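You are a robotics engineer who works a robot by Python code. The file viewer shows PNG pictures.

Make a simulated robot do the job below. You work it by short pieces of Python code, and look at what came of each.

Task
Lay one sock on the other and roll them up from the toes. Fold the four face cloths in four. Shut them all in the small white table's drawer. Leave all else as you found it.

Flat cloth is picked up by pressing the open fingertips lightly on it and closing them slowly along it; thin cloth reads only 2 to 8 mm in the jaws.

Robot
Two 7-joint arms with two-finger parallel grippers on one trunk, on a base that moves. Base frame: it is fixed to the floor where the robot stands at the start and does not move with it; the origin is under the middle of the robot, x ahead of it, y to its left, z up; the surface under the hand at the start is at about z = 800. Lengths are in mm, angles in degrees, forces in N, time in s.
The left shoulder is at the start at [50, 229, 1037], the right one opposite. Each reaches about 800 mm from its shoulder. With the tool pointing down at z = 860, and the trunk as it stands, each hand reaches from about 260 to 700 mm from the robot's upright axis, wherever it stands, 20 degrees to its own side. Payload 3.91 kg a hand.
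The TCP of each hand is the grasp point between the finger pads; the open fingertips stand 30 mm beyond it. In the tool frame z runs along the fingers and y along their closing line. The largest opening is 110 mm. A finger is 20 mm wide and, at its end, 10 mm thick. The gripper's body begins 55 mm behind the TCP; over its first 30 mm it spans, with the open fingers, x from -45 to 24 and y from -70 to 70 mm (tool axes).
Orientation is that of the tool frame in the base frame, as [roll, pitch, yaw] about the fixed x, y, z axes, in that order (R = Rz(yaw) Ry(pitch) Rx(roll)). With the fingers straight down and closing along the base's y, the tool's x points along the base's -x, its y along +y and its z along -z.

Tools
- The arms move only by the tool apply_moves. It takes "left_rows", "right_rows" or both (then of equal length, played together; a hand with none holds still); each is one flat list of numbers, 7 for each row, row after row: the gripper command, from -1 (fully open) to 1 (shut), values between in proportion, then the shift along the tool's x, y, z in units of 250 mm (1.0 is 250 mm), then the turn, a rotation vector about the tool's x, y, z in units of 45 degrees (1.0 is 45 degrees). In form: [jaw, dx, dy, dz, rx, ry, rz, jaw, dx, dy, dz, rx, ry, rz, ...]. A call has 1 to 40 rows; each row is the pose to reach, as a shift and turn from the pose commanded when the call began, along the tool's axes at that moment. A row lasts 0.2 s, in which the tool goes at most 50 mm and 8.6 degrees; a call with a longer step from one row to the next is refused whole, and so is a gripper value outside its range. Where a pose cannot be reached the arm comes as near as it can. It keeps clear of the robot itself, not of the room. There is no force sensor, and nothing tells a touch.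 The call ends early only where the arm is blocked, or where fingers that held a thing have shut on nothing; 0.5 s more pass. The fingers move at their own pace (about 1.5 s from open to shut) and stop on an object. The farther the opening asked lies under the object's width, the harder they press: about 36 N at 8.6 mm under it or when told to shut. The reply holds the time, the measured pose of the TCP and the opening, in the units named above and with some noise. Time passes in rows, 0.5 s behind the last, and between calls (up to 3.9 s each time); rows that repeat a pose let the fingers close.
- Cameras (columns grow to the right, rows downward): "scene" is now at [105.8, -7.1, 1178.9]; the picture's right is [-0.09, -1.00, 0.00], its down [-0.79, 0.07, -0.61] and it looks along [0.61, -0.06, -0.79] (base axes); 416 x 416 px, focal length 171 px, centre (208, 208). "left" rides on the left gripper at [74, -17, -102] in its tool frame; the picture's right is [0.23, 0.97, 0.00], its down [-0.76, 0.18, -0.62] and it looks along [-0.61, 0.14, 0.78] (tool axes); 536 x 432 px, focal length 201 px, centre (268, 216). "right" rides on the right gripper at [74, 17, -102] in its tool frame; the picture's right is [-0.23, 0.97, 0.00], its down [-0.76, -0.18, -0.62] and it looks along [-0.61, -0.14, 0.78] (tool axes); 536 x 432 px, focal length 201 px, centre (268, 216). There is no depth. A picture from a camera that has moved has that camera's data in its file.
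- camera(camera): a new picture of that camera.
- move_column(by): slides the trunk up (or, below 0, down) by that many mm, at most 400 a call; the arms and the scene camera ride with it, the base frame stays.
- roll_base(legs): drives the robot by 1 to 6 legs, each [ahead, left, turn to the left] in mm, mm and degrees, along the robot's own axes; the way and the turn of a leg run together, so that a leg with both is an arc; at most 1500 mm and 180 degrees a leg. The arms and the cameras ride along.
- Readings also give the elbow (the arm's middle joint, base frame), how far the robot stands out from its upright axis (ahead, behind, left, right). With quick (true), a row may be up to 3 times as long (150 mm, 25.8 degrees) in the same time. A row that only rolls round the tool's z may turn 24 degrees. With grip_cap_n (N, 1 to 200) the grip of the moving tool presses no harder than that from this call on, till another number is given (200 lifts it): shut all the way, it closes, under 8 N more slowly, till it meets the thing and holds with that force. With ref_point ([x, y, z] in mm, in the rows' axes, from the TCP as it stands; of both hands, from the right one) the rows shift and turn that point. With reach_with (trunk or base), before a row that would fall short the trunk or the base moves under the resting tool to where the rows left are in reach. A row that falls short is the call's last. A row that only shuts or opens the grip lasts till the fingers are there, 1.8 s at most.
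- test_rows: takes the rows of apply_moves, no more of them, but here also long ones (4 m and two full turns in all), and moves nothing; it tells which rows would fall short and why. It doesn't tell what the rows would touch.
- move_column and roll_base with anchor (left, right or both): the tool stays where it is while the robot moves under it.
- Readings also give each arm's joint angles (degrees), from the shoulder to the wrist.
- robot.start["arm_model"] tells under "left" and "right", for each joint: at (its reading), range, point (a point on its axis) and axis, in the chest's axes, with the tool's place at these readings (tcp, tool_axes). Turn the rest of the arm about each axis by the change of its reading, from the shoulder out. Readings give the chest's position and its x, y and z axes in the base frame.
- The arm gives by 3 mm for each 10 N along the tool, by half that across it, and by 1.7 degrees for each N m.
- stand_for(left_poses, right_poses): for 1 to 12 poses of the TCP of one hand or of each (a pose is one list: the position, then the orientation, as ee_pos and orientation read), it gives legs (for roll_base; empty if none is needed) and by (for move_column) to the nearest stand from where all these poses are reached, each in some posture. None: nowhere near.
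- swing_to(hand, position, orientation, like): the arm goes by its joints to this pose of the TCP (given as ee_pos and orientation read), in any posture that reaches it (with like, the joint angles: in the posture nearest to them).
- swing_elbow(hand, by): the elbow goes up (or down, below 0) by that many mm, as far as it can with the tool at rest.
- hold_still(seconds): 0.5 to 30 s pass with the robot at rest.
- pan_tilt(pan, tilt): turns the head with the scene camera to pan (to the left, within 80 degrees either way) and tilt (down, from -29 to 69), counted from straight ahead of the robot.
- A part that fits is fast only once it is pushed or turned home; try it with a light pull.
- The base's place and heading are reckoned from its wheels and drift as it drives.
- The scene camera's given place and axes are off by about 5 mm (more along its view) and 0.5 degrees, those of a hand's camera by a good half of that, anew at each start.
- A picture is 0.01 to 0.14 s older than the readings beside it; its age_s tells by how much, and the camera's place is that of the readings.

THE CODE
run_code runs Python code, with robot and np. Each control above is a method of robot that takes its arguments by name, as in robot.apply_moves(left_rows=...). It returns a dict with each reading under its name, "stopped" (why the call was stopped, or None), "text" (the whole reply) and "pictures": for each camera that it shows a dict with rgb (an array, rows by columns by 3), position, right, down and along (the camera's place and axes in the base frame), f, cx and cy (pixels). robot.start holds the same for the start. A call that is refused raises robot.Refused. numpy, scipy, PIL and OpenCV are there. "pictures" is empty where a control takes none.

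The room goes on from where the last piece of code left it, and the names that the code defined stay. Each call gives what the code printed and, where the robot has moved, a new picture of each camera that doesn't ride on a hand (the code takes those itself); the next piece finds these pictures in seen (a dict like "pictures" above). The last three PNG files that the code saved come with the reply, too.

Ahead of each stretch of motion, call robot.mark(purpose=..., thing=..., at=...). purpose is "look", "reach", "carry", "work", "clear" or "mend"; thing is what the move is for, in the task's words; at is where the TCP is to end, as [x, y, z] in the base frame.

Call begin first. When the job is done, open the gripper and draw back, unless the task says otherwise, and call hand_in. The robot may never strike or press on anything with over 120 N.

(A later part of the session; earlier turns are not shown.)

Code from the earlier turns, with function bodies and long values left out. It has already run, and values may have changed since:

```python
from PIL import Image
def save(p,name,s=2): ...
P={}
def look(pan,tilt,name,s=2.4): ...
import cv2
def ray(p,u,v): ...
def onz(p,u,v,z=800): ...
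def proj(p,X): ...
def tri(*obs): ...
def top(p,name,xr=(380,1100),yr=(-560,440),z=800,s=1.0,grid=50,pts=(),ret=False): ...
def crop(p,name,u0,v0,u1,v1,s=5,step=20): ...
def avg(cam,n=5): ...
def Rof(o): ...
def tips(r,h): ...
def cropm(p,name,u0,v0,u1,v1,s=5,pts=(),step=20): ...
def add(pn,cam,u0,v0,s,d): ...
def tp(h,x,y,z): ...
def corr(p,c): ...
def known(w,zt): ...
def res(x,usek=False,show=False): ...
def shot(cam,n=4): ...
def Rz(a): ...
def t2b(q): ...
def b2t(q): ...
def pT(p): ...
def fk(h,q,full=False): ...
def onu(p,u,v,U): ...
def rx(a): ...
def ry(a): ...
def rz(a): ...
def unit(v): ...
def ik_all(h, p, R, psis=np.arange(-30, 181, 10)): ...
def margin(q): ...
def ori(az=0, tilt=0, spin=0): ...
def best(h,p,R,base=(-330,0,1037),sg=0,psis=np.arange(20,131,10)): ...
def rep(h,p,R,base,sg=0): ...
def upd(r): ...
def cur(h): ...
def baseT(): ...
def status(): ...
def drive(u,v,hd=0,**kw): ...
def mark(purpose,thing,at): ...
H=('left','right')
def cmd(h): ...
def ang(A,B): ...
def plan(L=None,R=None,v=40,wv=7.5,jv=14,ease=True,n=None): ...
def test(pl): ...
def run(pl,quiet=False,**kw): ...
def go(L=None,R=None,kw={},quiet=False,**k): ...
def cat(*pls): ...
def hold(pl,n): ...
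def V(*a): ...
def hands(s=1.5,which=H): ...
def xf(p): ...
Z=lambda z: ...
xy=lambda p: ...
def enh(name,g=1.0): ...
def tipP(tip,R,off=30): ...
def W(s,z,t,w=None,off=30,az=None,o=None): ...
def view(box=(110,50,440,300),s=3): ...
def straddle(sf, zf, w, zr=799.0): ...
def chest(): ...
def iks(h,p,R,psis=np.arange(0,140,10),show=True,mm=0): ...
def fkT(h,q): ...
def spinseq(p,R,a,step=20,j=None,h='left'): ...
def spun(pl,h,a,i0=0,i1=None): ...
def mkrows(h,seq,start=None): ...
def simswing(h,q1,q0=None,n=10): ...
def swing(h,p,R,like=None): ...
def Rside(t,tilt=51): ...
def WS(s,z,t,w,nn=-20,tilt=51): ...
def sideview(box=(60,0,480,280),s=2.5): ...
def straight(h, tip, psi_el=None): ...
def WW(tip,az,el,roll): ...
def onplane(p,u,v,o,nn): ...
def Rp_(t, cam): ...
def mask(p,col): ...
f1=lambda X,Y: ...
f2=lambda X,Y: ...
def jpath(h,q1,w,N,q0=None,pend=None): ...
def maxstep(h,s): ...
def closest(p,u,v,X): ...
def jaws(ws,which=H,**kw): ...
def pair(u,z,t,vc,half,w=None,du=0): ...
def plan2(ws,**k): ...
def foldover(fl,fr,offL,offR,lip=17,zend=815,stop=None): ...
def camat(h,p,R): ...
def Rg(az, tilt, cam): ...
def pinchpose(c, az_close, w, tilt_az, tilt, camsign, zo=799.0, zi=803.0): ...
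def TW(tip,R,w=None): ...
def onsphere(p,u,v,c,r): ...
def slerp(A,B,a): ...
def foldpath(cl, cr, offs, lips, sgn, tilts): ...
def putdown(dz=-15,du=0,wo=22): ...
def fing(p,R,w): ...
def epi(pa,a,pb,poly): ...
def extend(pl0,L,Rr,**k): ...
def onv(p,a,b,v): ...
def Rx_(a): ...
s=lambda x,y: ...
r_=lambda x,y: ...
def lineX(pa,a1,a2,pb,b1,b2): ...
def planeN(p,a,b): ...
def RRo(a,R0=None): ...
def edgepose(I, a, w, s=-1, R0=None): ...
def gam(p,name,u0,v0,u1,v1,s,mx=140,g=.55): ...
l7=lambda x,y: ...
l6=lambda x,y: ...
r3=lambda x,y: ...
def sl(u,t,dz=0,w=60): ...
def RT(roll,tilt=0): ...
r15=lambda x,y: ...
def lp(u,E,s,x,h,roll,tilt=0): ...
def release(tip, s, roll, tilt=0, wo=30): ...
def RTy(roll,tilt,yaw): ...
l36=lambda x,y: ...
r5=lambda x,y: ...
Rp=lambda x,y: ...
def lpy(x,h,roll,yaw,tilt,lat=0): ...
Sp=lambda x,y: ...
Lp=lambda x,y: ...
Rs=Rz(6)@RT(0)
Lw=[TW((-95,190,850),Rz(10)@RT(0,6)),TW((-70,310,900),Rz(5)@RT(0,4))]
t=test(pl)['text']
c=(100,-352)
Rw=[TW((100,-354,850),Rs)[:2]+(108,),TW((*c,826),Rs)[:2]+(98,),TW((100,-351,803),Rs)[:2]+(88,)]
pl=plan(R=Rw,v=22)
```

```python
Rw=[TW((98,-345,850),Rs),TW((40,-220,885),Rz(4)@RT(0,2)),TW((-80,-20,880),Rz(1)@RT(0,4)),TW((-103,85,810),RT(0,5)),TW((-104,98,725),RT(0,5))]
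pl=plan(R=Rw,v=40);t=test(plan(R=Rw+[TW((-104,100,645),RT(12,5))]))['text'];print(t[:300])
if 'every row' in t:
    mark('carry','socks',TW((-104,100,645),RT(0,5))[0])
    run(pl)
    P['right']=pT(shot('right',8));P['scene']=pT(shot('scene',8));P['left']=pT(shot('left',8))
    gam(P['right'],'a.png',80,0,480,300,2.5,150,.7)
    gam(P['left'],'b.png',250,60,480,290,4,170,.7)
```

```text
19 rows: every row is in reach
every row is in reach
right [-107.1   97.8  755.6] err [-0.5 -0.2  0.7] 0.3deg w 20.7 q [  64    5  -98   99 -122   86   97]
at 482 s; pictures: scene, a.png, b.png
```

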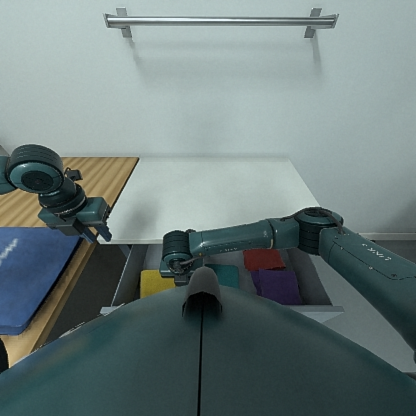

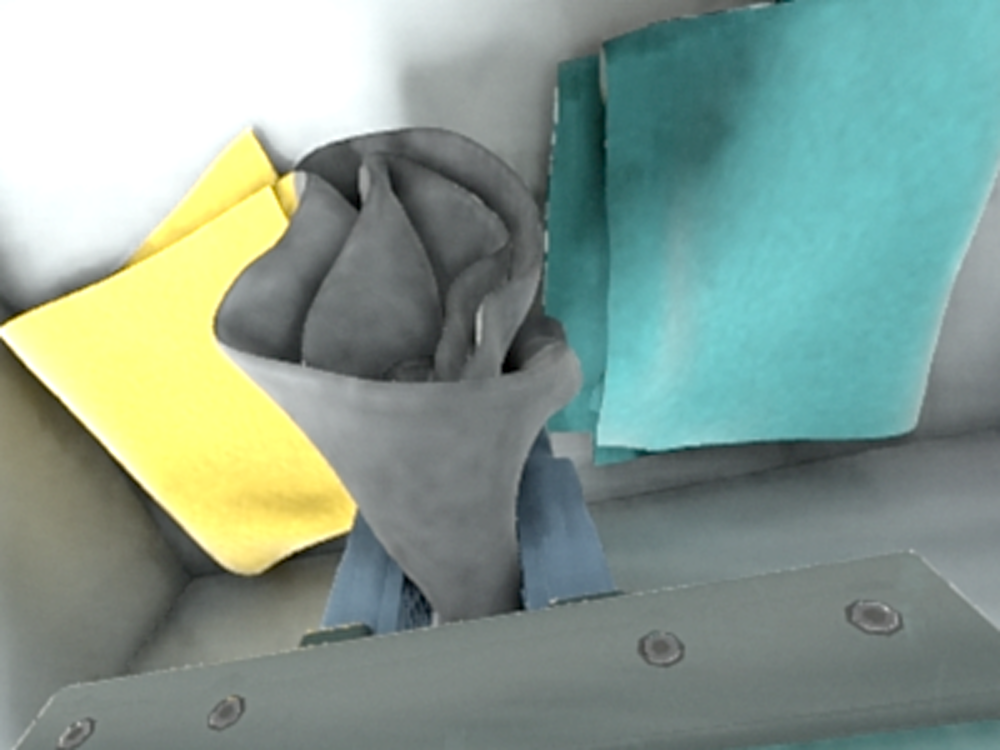

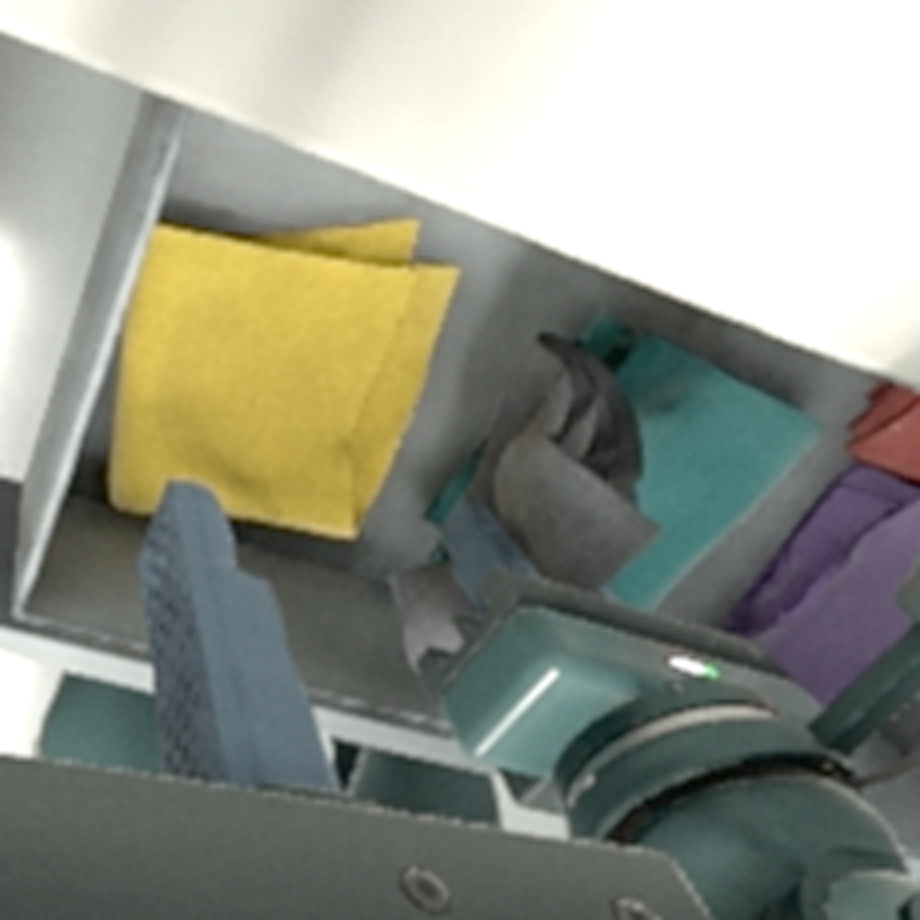

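```python
P['left']=pT(shot('left',12))
gam(P['left'],'b.png',330,130,430,250,9,110,.7)
Rp=lambda x,y:(P['right'],80+x/2.5,y/2.5)
for n,px,z in [('yA',(250,130),636),('yC',(272,186),644),('ytube',(355,520),646),('teal far',(558,63),640),('teal top',(604,43),652),('teal2',(552,430),636),('teal1',(595,463),631),('tealtopn',(597,445),646)]:
    print(n,np.round(onz(*Rp(*px),z)))
Lp=lambda x,y:(P['left'],250+x/4,60+y/4)
for px in [(390,578),(420,665),(462,650),(540,337),(660,525)]:
    print(px,[np.round(onv(*Lp(*px),v)) for v in (80,100,120,140)])
```

```text
yA [ -7. 154. 636.]
yC [-24. 151. 644.]
ytube [-158.  170.  646.]
teal far [-15.  49. 640.]
teal top [-15.  37. 652.]
teal2 [-138.   68.  636.]
teal1 [-161.   49.  631.]
tealtopn [-145.   50.  646.]
(390, 578) [array([-176.,   80.,  647.]), array([-163.,  100.,  678.]), array([-150.,  120.,  709.]), array([-137.,  140.,  739.])]
(420, 665) [array([-190.,   80.,  712.]), array([-176.,  100.,  738.]), array([-161.,  120.,  763.]), array([-147.,  140.,  789.])]
(462, 650) [array([-166.,   80.,  731.]), array([-153.,  100.,  755.]), array([-141.,  120.,  779.]), array([-128.,  140.,  803.])]
(540, 337) [array([-36.,  80., 644.]), array([-34., 100., 675.]), array([-32., 120., 706.]), array([-30., 140., 737.])]
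(660, 525) [array([-71.,  80., 776.]), array([-66., 100., 796.]), array([-61., 120., 817.]), array([-56., 140., 838.])]
at 482 s; pictures: b.png
```

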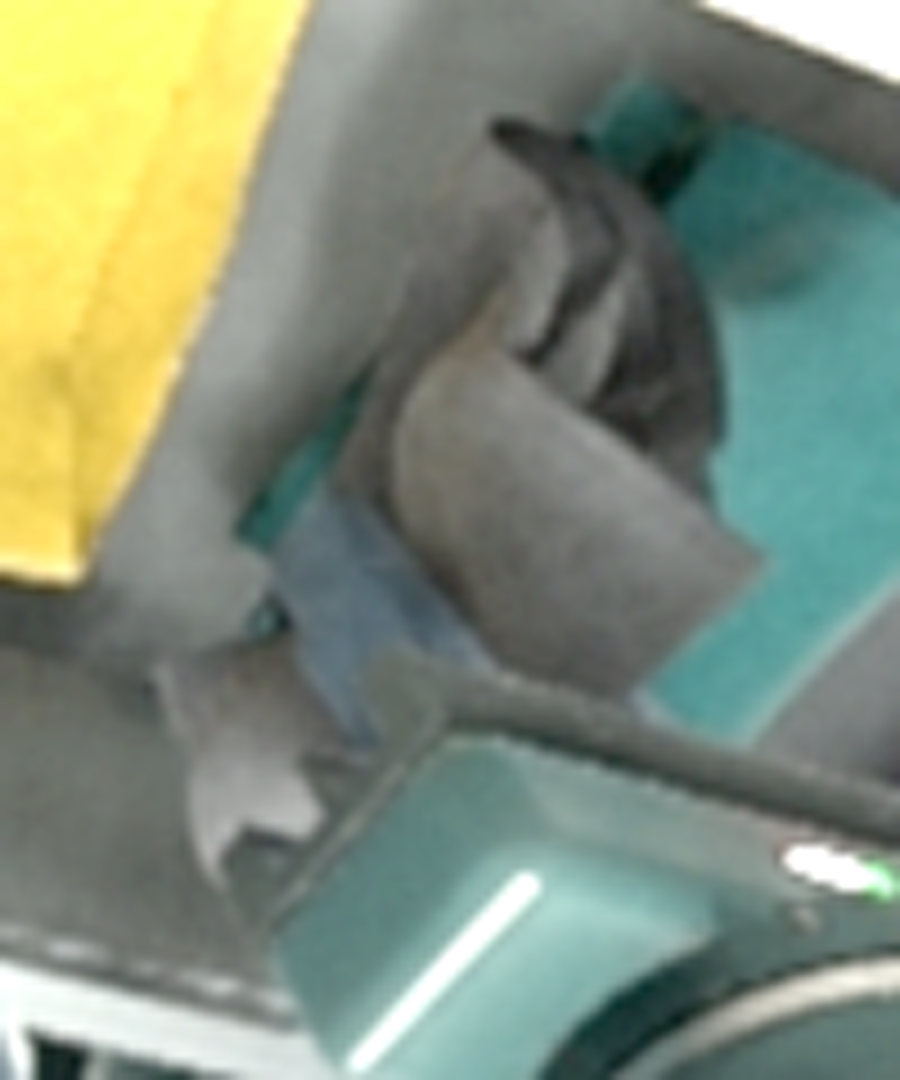

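```python
Rw=[TW((-103,96,690),RT(8,5)),TW((-102,100,648),RT(16,5))]
mark('carry','socks',Rw[-1][0])
go(R=Rw,v=24)
def rw(v_,z_,roll,j,u_=-102): return TW((u_,v_,z_),RT(roll,5))[:2]+(j,)
rows=[rw(100,648,16,32),rw(99,650,16,44),rw(98,654,16,56),rw(97,660,15,68),rw(95,670,14,80),rw(93,690,12,88),rw(90,722,9,90),rw(88,760,5,90,-105)]
mark('clear','socks',rows[-1][0])
run({'right':rows},grip_cap_n=200)
P['right']=pT(shot('right',8));P['scene']=pT(shot('scene',8));P['left']=pT(shot('left',8))
gam(P['right'],'a.png',130,20,430,260,3.3,150,.7)
gam(P['left'],'b.png',250,60,480,290,4,170,.7)
```

```text
right [-105.5   90.6  677.5] err [-0.9 -1.2  0.8] 0.2deg w 20.7 q [  53   14 -100   96 -134   61   92]
right [-108.3   85.7  789.8] err [-0.7  0.3  0. ] 0.2deg w 88.2 q [  66   11  -94  107 -121   84   98]
at 487 s; pictures: scene, a.png, b.png
```

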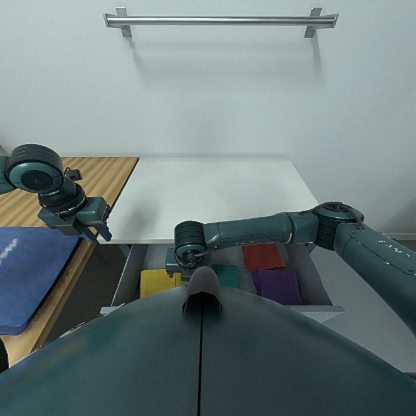

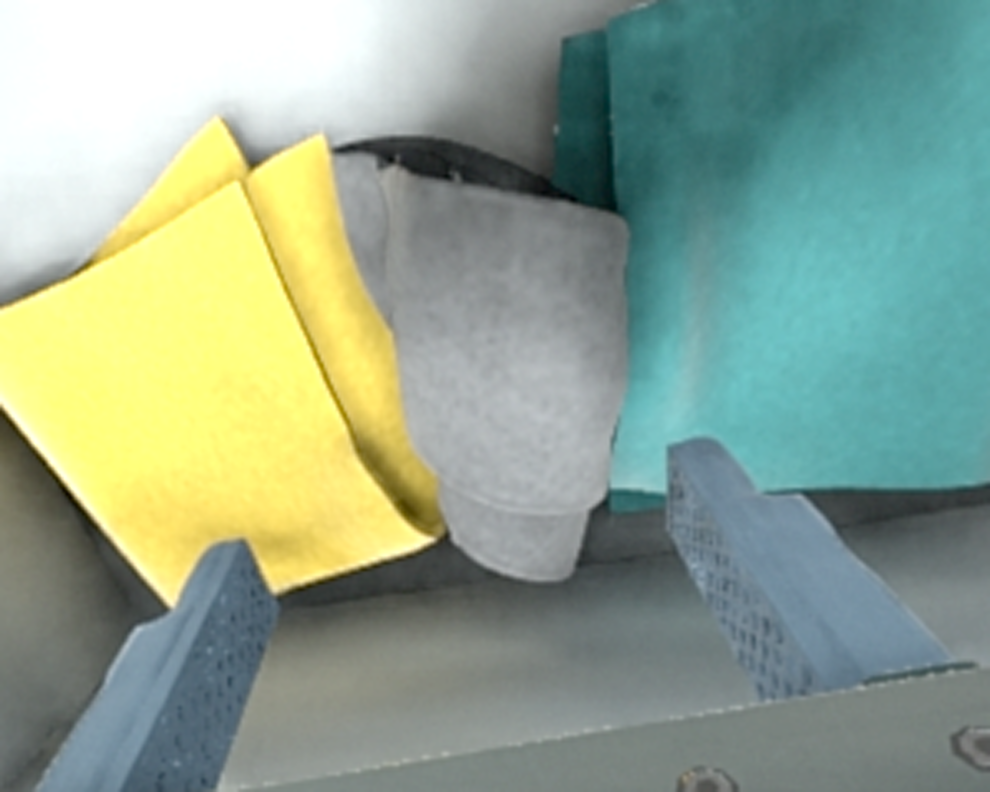

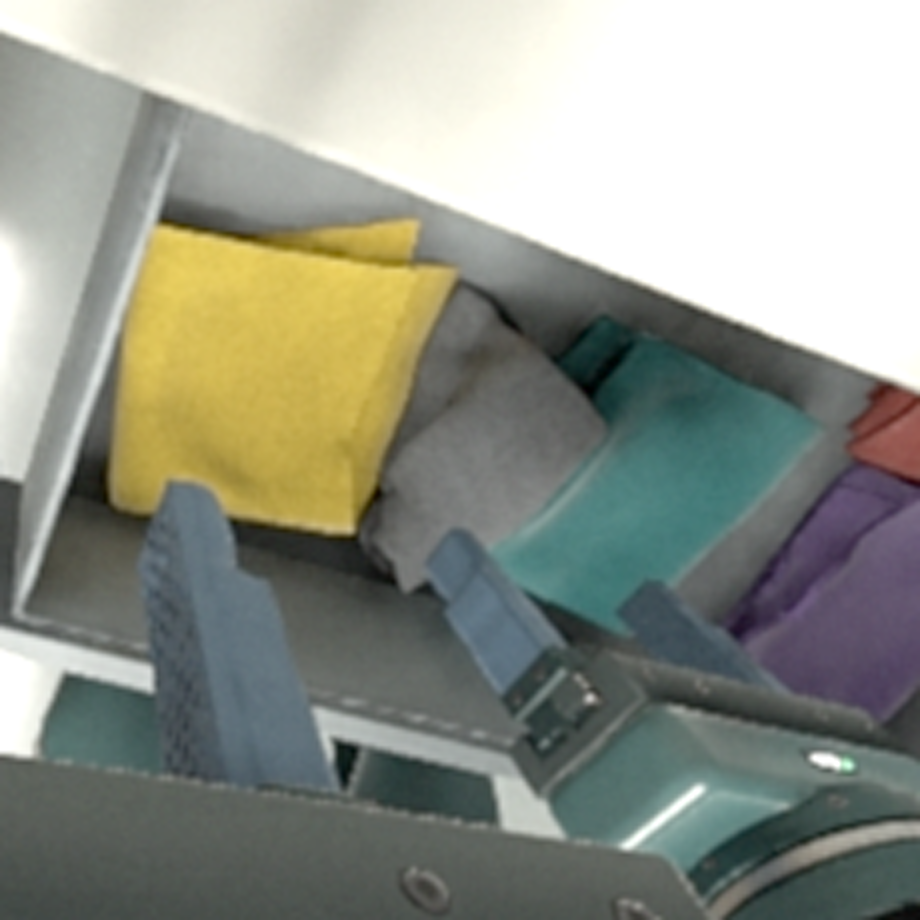

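```python
Rw=[TW((-105,40,795),RT(0,10))[:2]+(70,),TW((-100,-60,815),RT(-5,18))[:2]+(50,)]
pl=plan(R=Rw);t=test(pl)['text'];print(t[:200])
if 'every row' in t:
    mark('clear','socks',Rw[-1][0])
    run(pl)
    P['right']=pT(shot('right',12));P['scene']=pT(shot('scene',8));P['left']=pT(shot('left',8))
    gam(P['right'],'a.png',60,0,536,260,2.2,150,.7)
    top(P['right'],'b.png',(-210,60),(-320,300),642,1.7,50)
    gam(P['left'],'c.png',250,60,480,290,4,170,.7)
```

```text
5 rows: every row is in reach
every row is in reach
right [-109.4  -57.8  843.4] err [-0.2 -0.3 -0. ] 0.3deg w 49.8 q [  75   32  -99  133 -128   96  102]
at 489 s; pictures: scene, a.png, b.png, c.png
```

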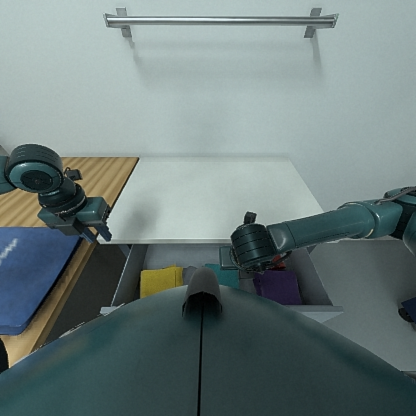

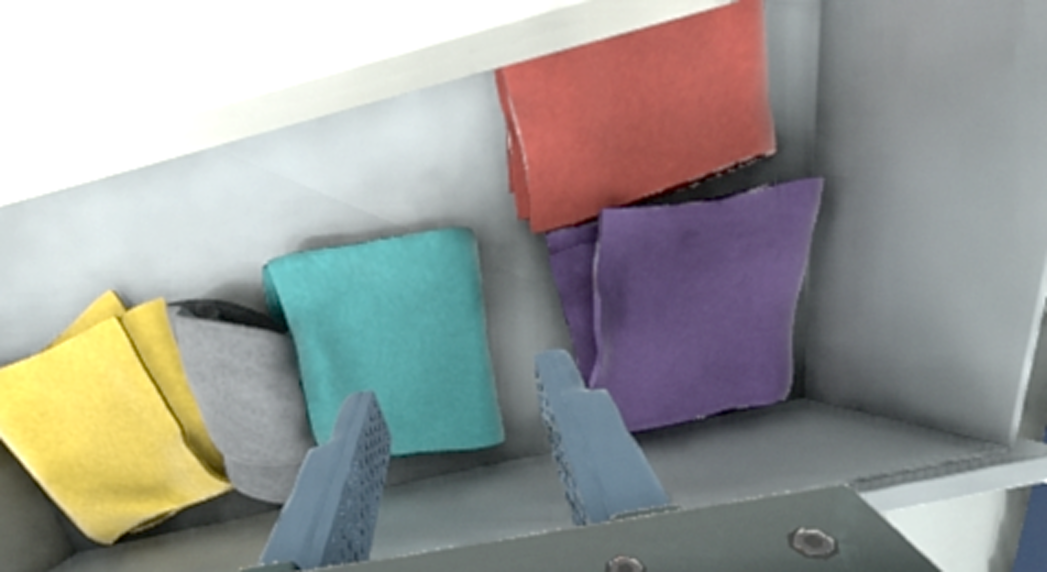

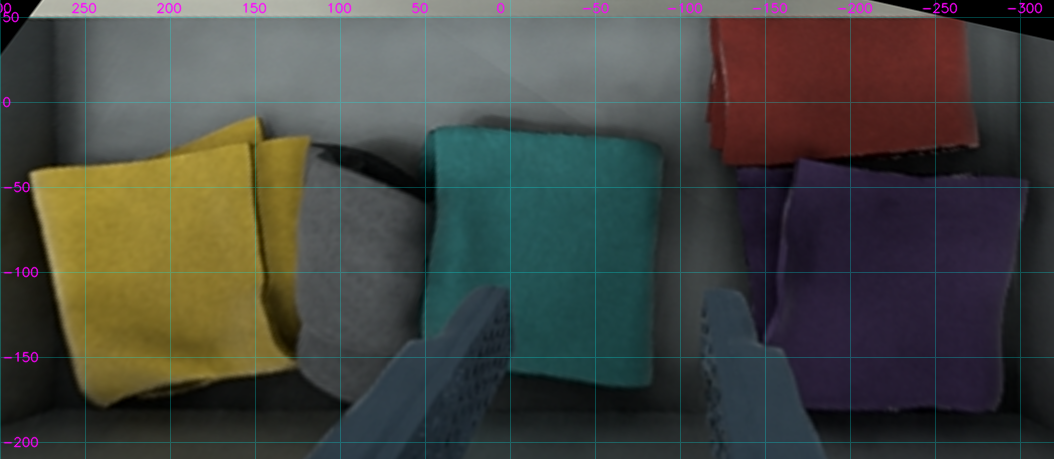

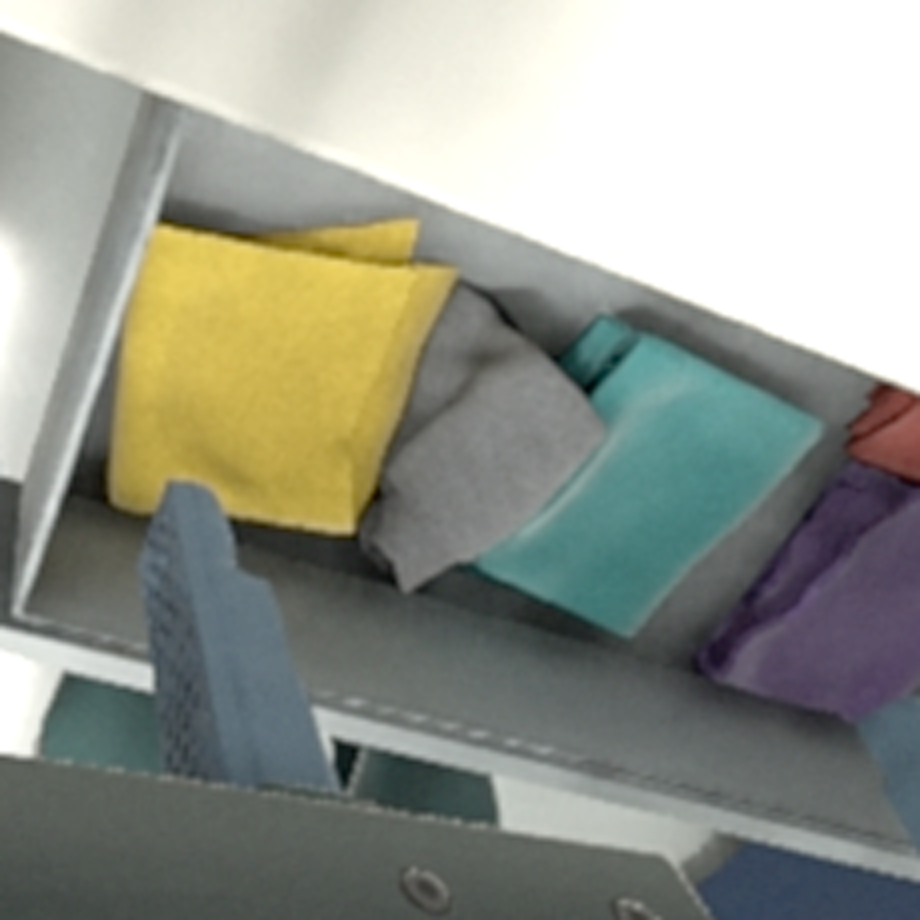

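```python
mark('reach','drawer',(-316,-58,843))
CMD={h:None for h in H}
drive(-635,37)
status()
P['scene']=pT(shot('scene',8));P['right']=pT(shot('right',8))
gam(P['scene'],'a.png',90,130,340,320,4,220,.75)
Image.fromarray(cv2.resize(np.asarray(P['right']['rgb']).astype(np.uint8)[:330],None,fx=1.8,fy=1.8,interpolation=cv2.INTER_CUBIC)).save('b.png')
```

```text
left [-282.6  311.9  931.2] z [0.07, 0.01, -1.0] w 30.2 q [ 108   70 -111  129   89  -82 -116] elb [-471.  552. 1153.]
right [-318.5  -55.1  844.2] z [0.31, -0.08, -0.95] w 49.8 q [  75   31  -99  133 -128   96  102] elb [-325. -336. 1047.]
t 490.0 base (array([-641.4,   37. ]), np.float64(0.20000000000000107)) chest 1121.6 stopped None
at 490 s; pictures: scene, a.png, b.png
```

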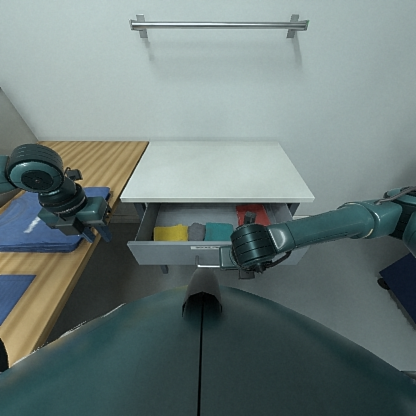

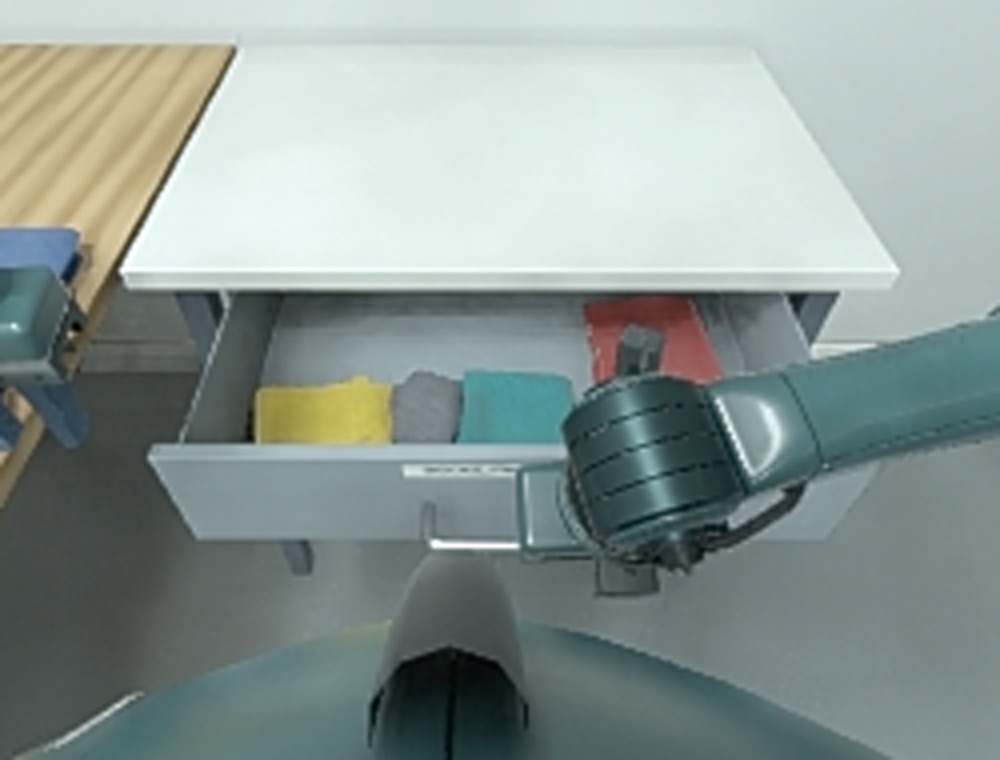

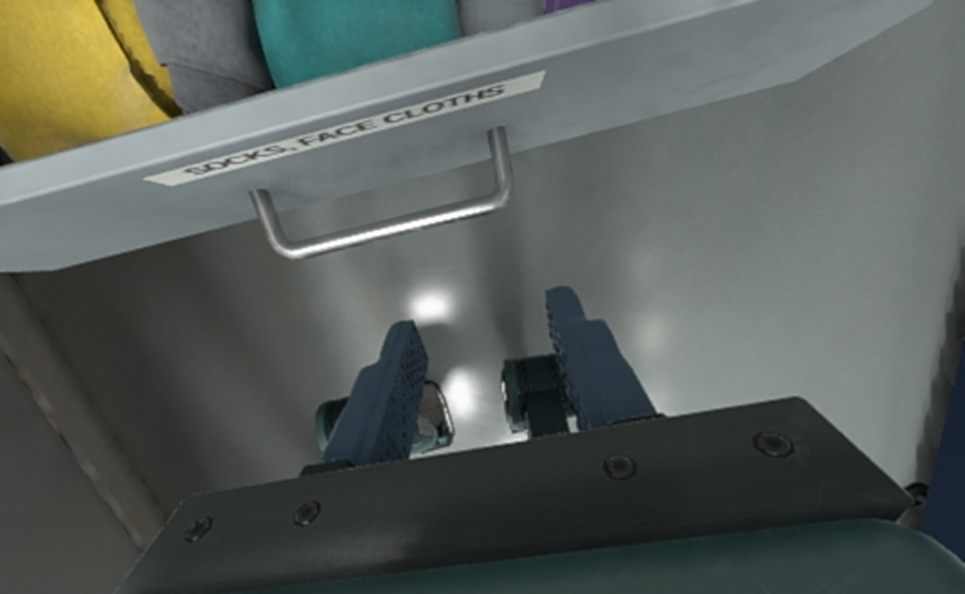

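```python
S4=lambda x,y:(P['scene'],90+x/4,130+y/4)
R18=lambda x,y:(P['right'],x/1.8,y/1.8)
print('table corners',np.round(onz(*S4(121,271),799)),np.round(onz(*S4(899,270),799)))
print('panel top outer',np.round(onz(*S4(149,457),766)),[np.round(onz(*R18(*p_),766)) for p_ in ((0,205),(400,100),(700,20))])
print('label corner',tri(S4(403,465),R18(143,178)),'post',tri(S4(429,505),R18(258,192)),'bar',tri(S4(433,544),R18(290,252)))
for tl in (45,55,65):
    Rw=[TW((-280,-25,765),RT(-2,tl-18))[:2]+(44,),TW((-232,-5,724),RT(0,tl))[:2]+(40,),TW((-120,-5,724),RT(0,tl)),TW((8,-5,724),RT(0,tl))]
    print(tl,test(plan(R=Rw))['text'][:350])
```

```text
table corners [ -8. 398. 799.] [  -4. -411.  799.]
panel top outer [-211.  312.  766.] [array([-210.,  152.,  766.]), array([-211.,  -44.,  766.]), array([-211., -173.,  766.])]
label corner (array([-206.9,   94.9,  747.3]), [0.4, 0.4]) post (array([-207.2,   74.8,  678.1]), [0.2, 0.2]) bar (array([-247.5,   68.9,  678.9]), [0.9, 0.9])
12 rows: every row is in reach
45 every row is in reach
12 rows: every row is in reach
55 every row is in reach
14 rows: right hand would fall short: row 7, 8, 9, 10, 11, 12, 13 (row 7: joint 3, 5 at its end (1 is at the shoulder); short by 14.0 mm and 4.0 degrees; another posture of the arm reaches the last pose; with reach_with the robot looks for a place from which the rows are in reach)
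65 right hand would fall short: row 7, 8, 9, 10, 11, 12, 13 (row 7: joint 3, 5 at its end (1 is at the shoulder); short by 14.0 mm and 4.0 degrees; another posture of the arm reaches the last pose; with reach_with the robot looks for a place from which the rows are in reach)
at 490 s; pictures: scene
```

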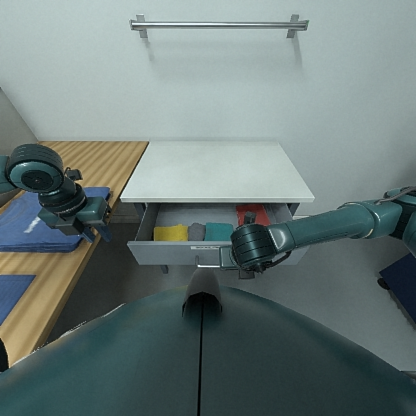

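```python
tl=50;Rd=RT(0,tl)
A=[TW((-280,-25,765),RT(-2,tl-16))[:2]+(44,),TW((-228,-5,722),Rd)[:2]+(40,)]
B=[TW((-14,-5,722),Rd)]
t=test(plan(R=A+B+[TW((8,-5,722),Rd)]))['text'];print(t[:120])
if 'every row' in t:
    mark('reach','drawer',A[-1][0]);go(R=A,v=32)
    mark('work','drawer',TW((-2,-5,722),Rd)[0]);go(R=B,v=21)
    P['scene']=pT(shot('scene',8));P['right']=pT(shot('right',8))
    gam(P['scene'],'a.png',90,130,340,320,4,220,.75)
    Image.fromarray(cv2.resize(np.asarray(P['right']['rgb']).astype(np.uint8)[:330],None,fx=1.8,fy=1.8,interpolation=cv2.INTER_CUBIC)).save('b.png')
```

```text
12 rows: every row is in reach
every row is in reach
right [-250.2   -5.5  740.9] err [ 0.8 -0.5 -0.4] 0.3deg w 40.9 q [  80    6 -136  112 -164   86  137]
right [-37.3  -6.1 740.6] err [-0.3 -1.1 -0.7] 0.5deg w 40.9 q [  83    5 -133   72 -152   49  118]
at 495 s; pictures: scene, a.png, b.png
```

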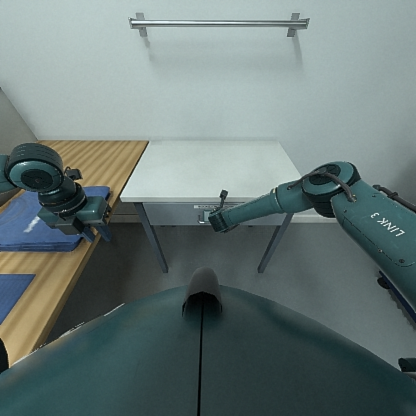

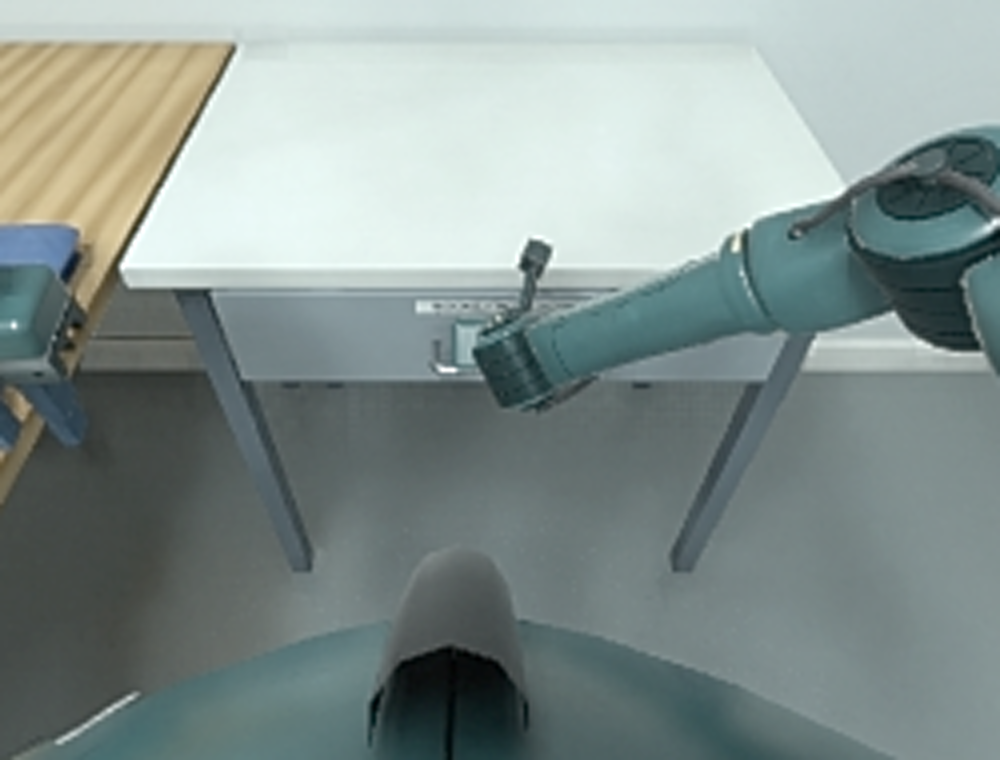

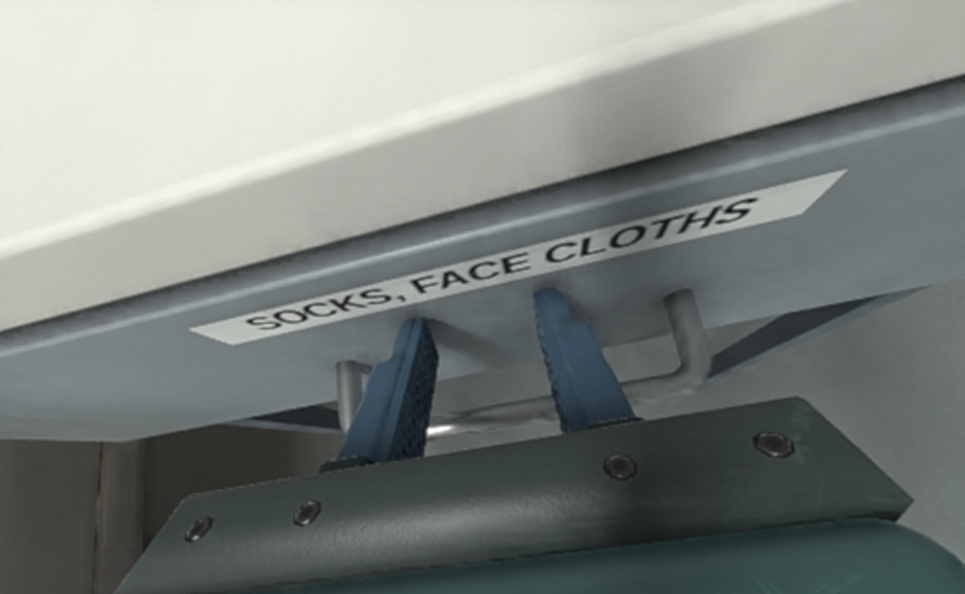

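```python
for uu in (1,5,9,13):
    go(R=[TW((uu,-5,722),Rd)],v=6,ease=False)
    e=cur('right')[0]-CMD['right'][0]
    if e[0]<-1.8: break
P['right']=pT(shot('right',8))
Image.fromarray(cv2.resize(np.asarray(P['right']['rgb']).astype(np.uint8)[:330],None,fx=1.8,fy=1.8,interpolation=cv2.INTER_CUBIC)).save('b.png')
```

```text
right [-22.3  -5.9 740.8] err [-0.3 -0.9 -0.5] 0.5deg w 40.9 q [  82    4 -132   68 -150   46  115]
right [-20.7  -6.1 740.9] err [-2.7 -1.1 -0.4] 0.6deg w 40.9 q [  82    4 -132   67 -150   46  114]
at 497 s; pictures: scene, b.png
```

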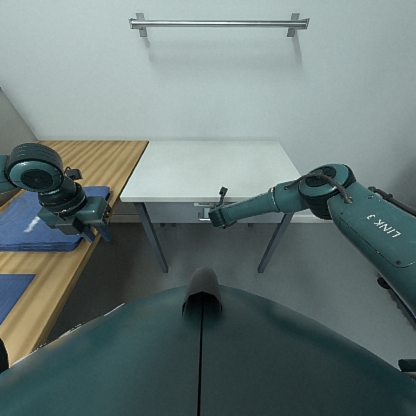

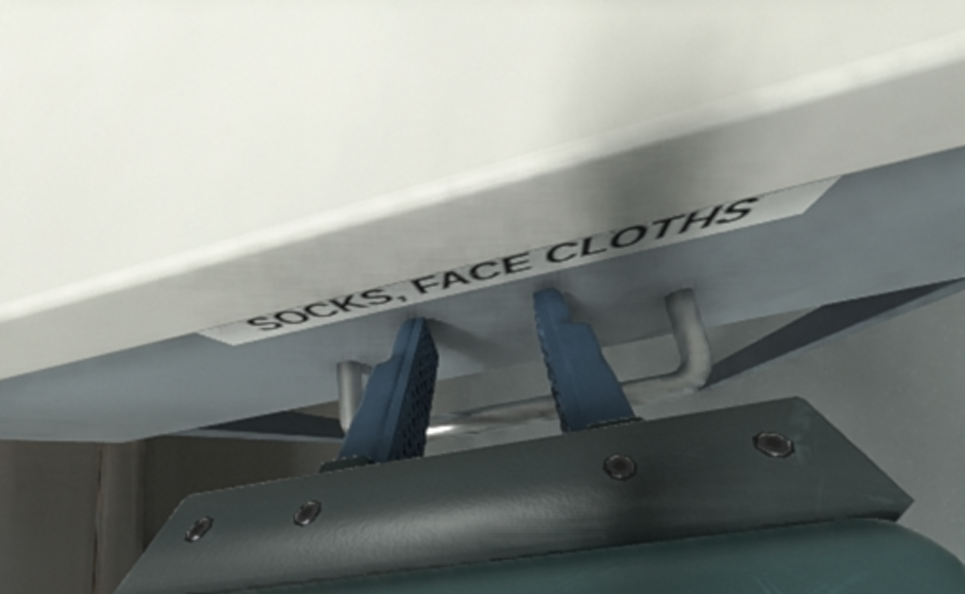

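```python
Rw=[TW((-45,-8,735),Rd)[:2]+(50,),TW((-130,-90,800),RT(0,38))[:2]+(80,),TW((-200,-200,870),RT(0,20))[:2]+(108,)]
pL,RL=cmd('left')
Lw=[(pL,RL,45),(pL,RL,78),(pL,RL,108)]
pl=plan(L=Lw,R=Rw,v=34);t=test(pl)['text'];print(t[:160])
if 'every row' in t:
    mark('clear','drawer',Rw[-1][0]);run(pl)
    P['scene']=pT(shot('scene',8));P['right']=pT(shot('right',8))
    Image.fromarray(cv2.resize(np.asarray(P['scene']['rgb']).astype(np.uint8),None,fx=2.4,fy=2.4,interpolation=cv2.INTER_CUBIC)).save('s.png')
    Image.fromarray(cv2.resize(np.asarray(P['right']['rgb']).astype(np.uint8)[:330],None,fx=1.8,fy=1.8,interpolation=cv2.INTER_CUBIC)).save('b.png')
    st=robot.start['pictures']['scene']['rgb'] if 'pictures' in robot.start and 'scene' in robot.start['pictures'] else None
    if st is not None: Image.fromarray(cv2.resize(np.asarray(st).astype(np.uint8),None,fx=2.0,fy=2.0,interpolation=cv2.INTER_CUBIC)).save('c.png')
```

```text
11 rows: every row is in reach
every row is in reach
left [-281.1  311.9  930.7] err [0.4 0.1 0.1] 0.1deg w 108.1 q [ 108   70 -111  129   89  -82 -117]
right [-209.7 -201.2  897.9] err [ 0.6 -1.2 -0.3] 0.6deg w 108.4 q [ 112   58 -125  125 -109   62   71]
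at 499 s; pictures: scene, s.png, b.png, c.png
```

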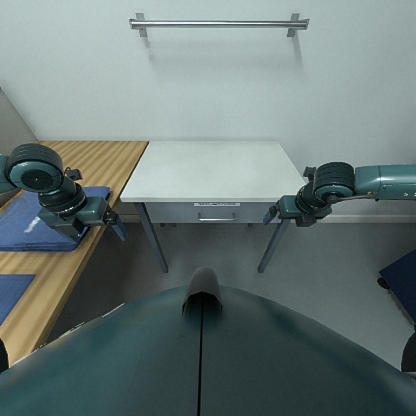

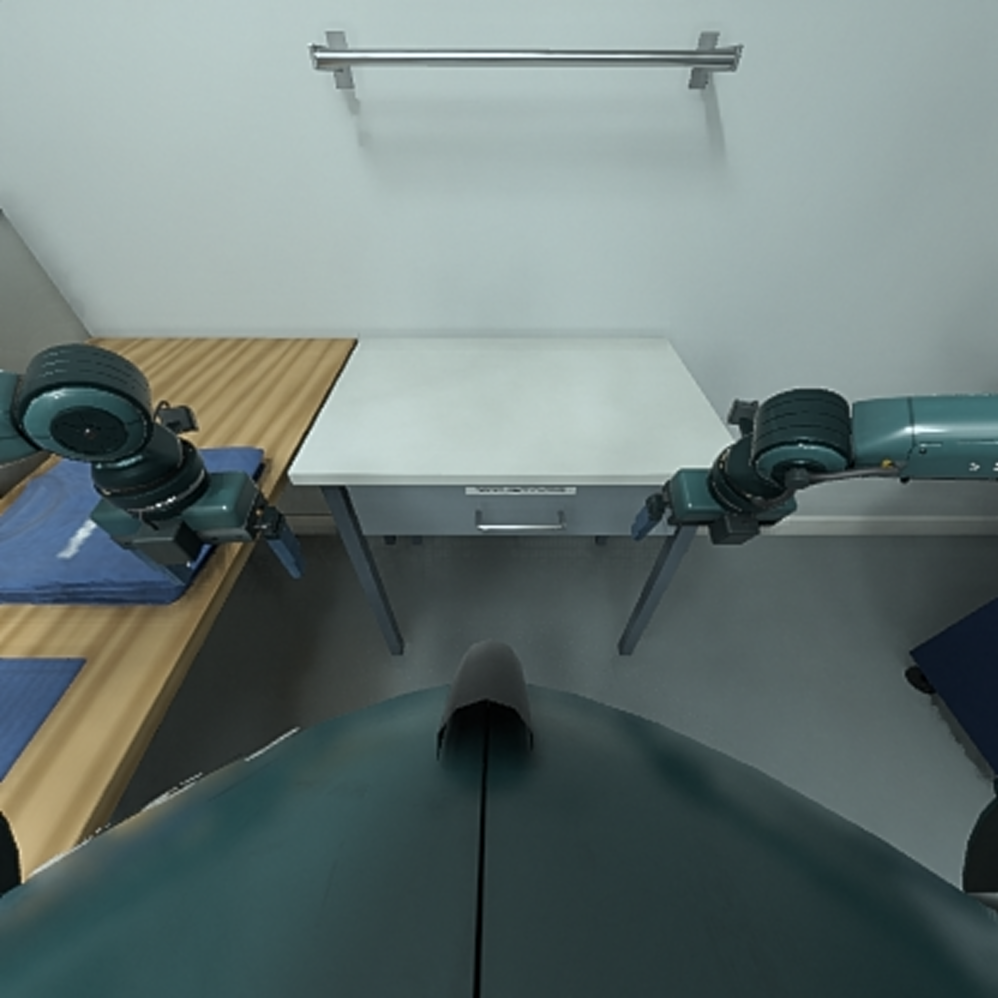

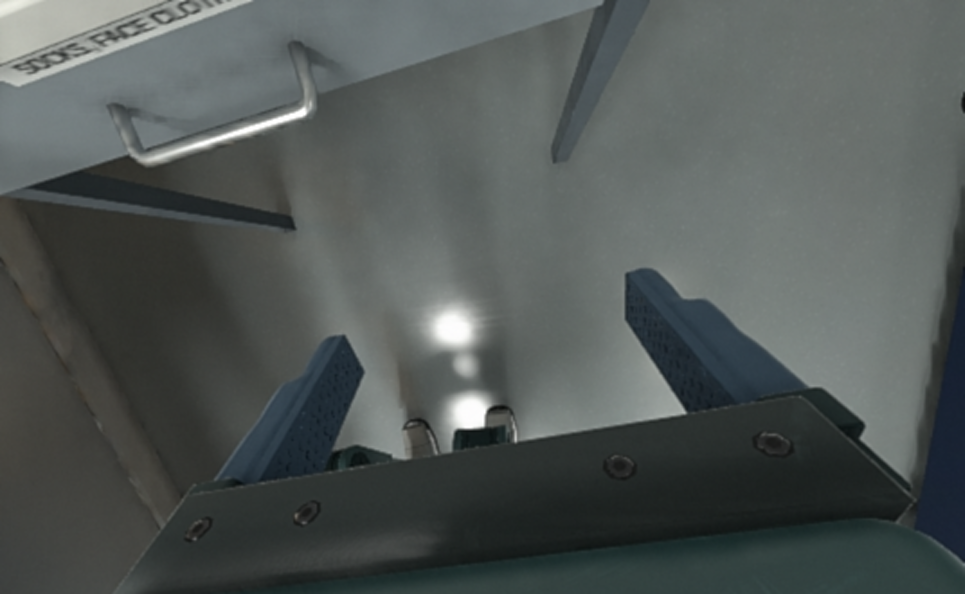

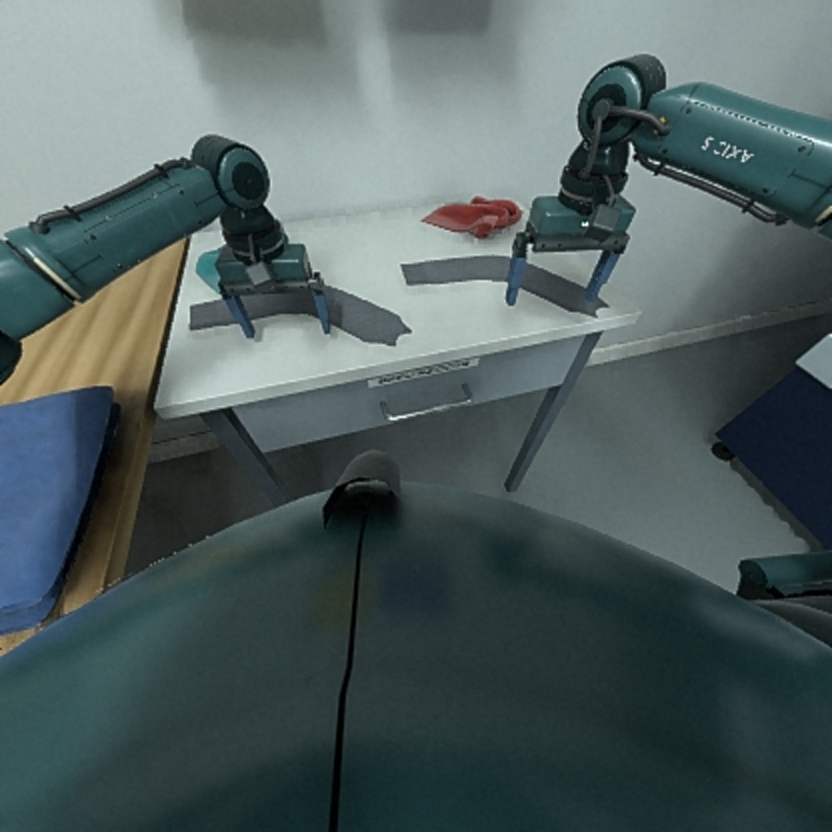

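```python
S=lambda x,y:(P['scene'],x/2.4,y/2.4);R18=lambda x,y:(P['right'],x/1.8,y/1.8)
print('posts',np.round(onz(*R18(115,106),680)),np.round(onz(*R18(296,45),680)),'bar',np.round(onz(*R18(225,134),680)))
print(tri(S(479,511),R18(115,106)),tri(S(561,511),R18(296,45)))
status()
```

```text
posts [ 12.  79. 680.] [ 11. -86. 680.] bar [-29.  -5. 680.]
(array([  8.4,  72.8, 688.2]), [1.0, 1.0]) (array([  8.8, -87.3, 686.9]), [2.0, 2.0])
left [-281.1  311.9  930.7] z [0.07, 0.0, -1.0] w 108.1 q [ 108   70 -111  129   89  -82 -117] elb [-471.  552. 1153.]
right [-209.7 -201.2  897.9] z [0.34, 0.01, -0.94] w 108.4 q [ 112   58 -125  125 -109   62   71] elb [-420. -446. 1178.]
t 499.4 base (array([-641.4,   37. ]), np.float64(0.20000000000000107)) chest 1121.7 stopped None
at 499 s; pictures: none, as the robot has not moved
```

Request:
hand_in()

```text
Handed in.
```

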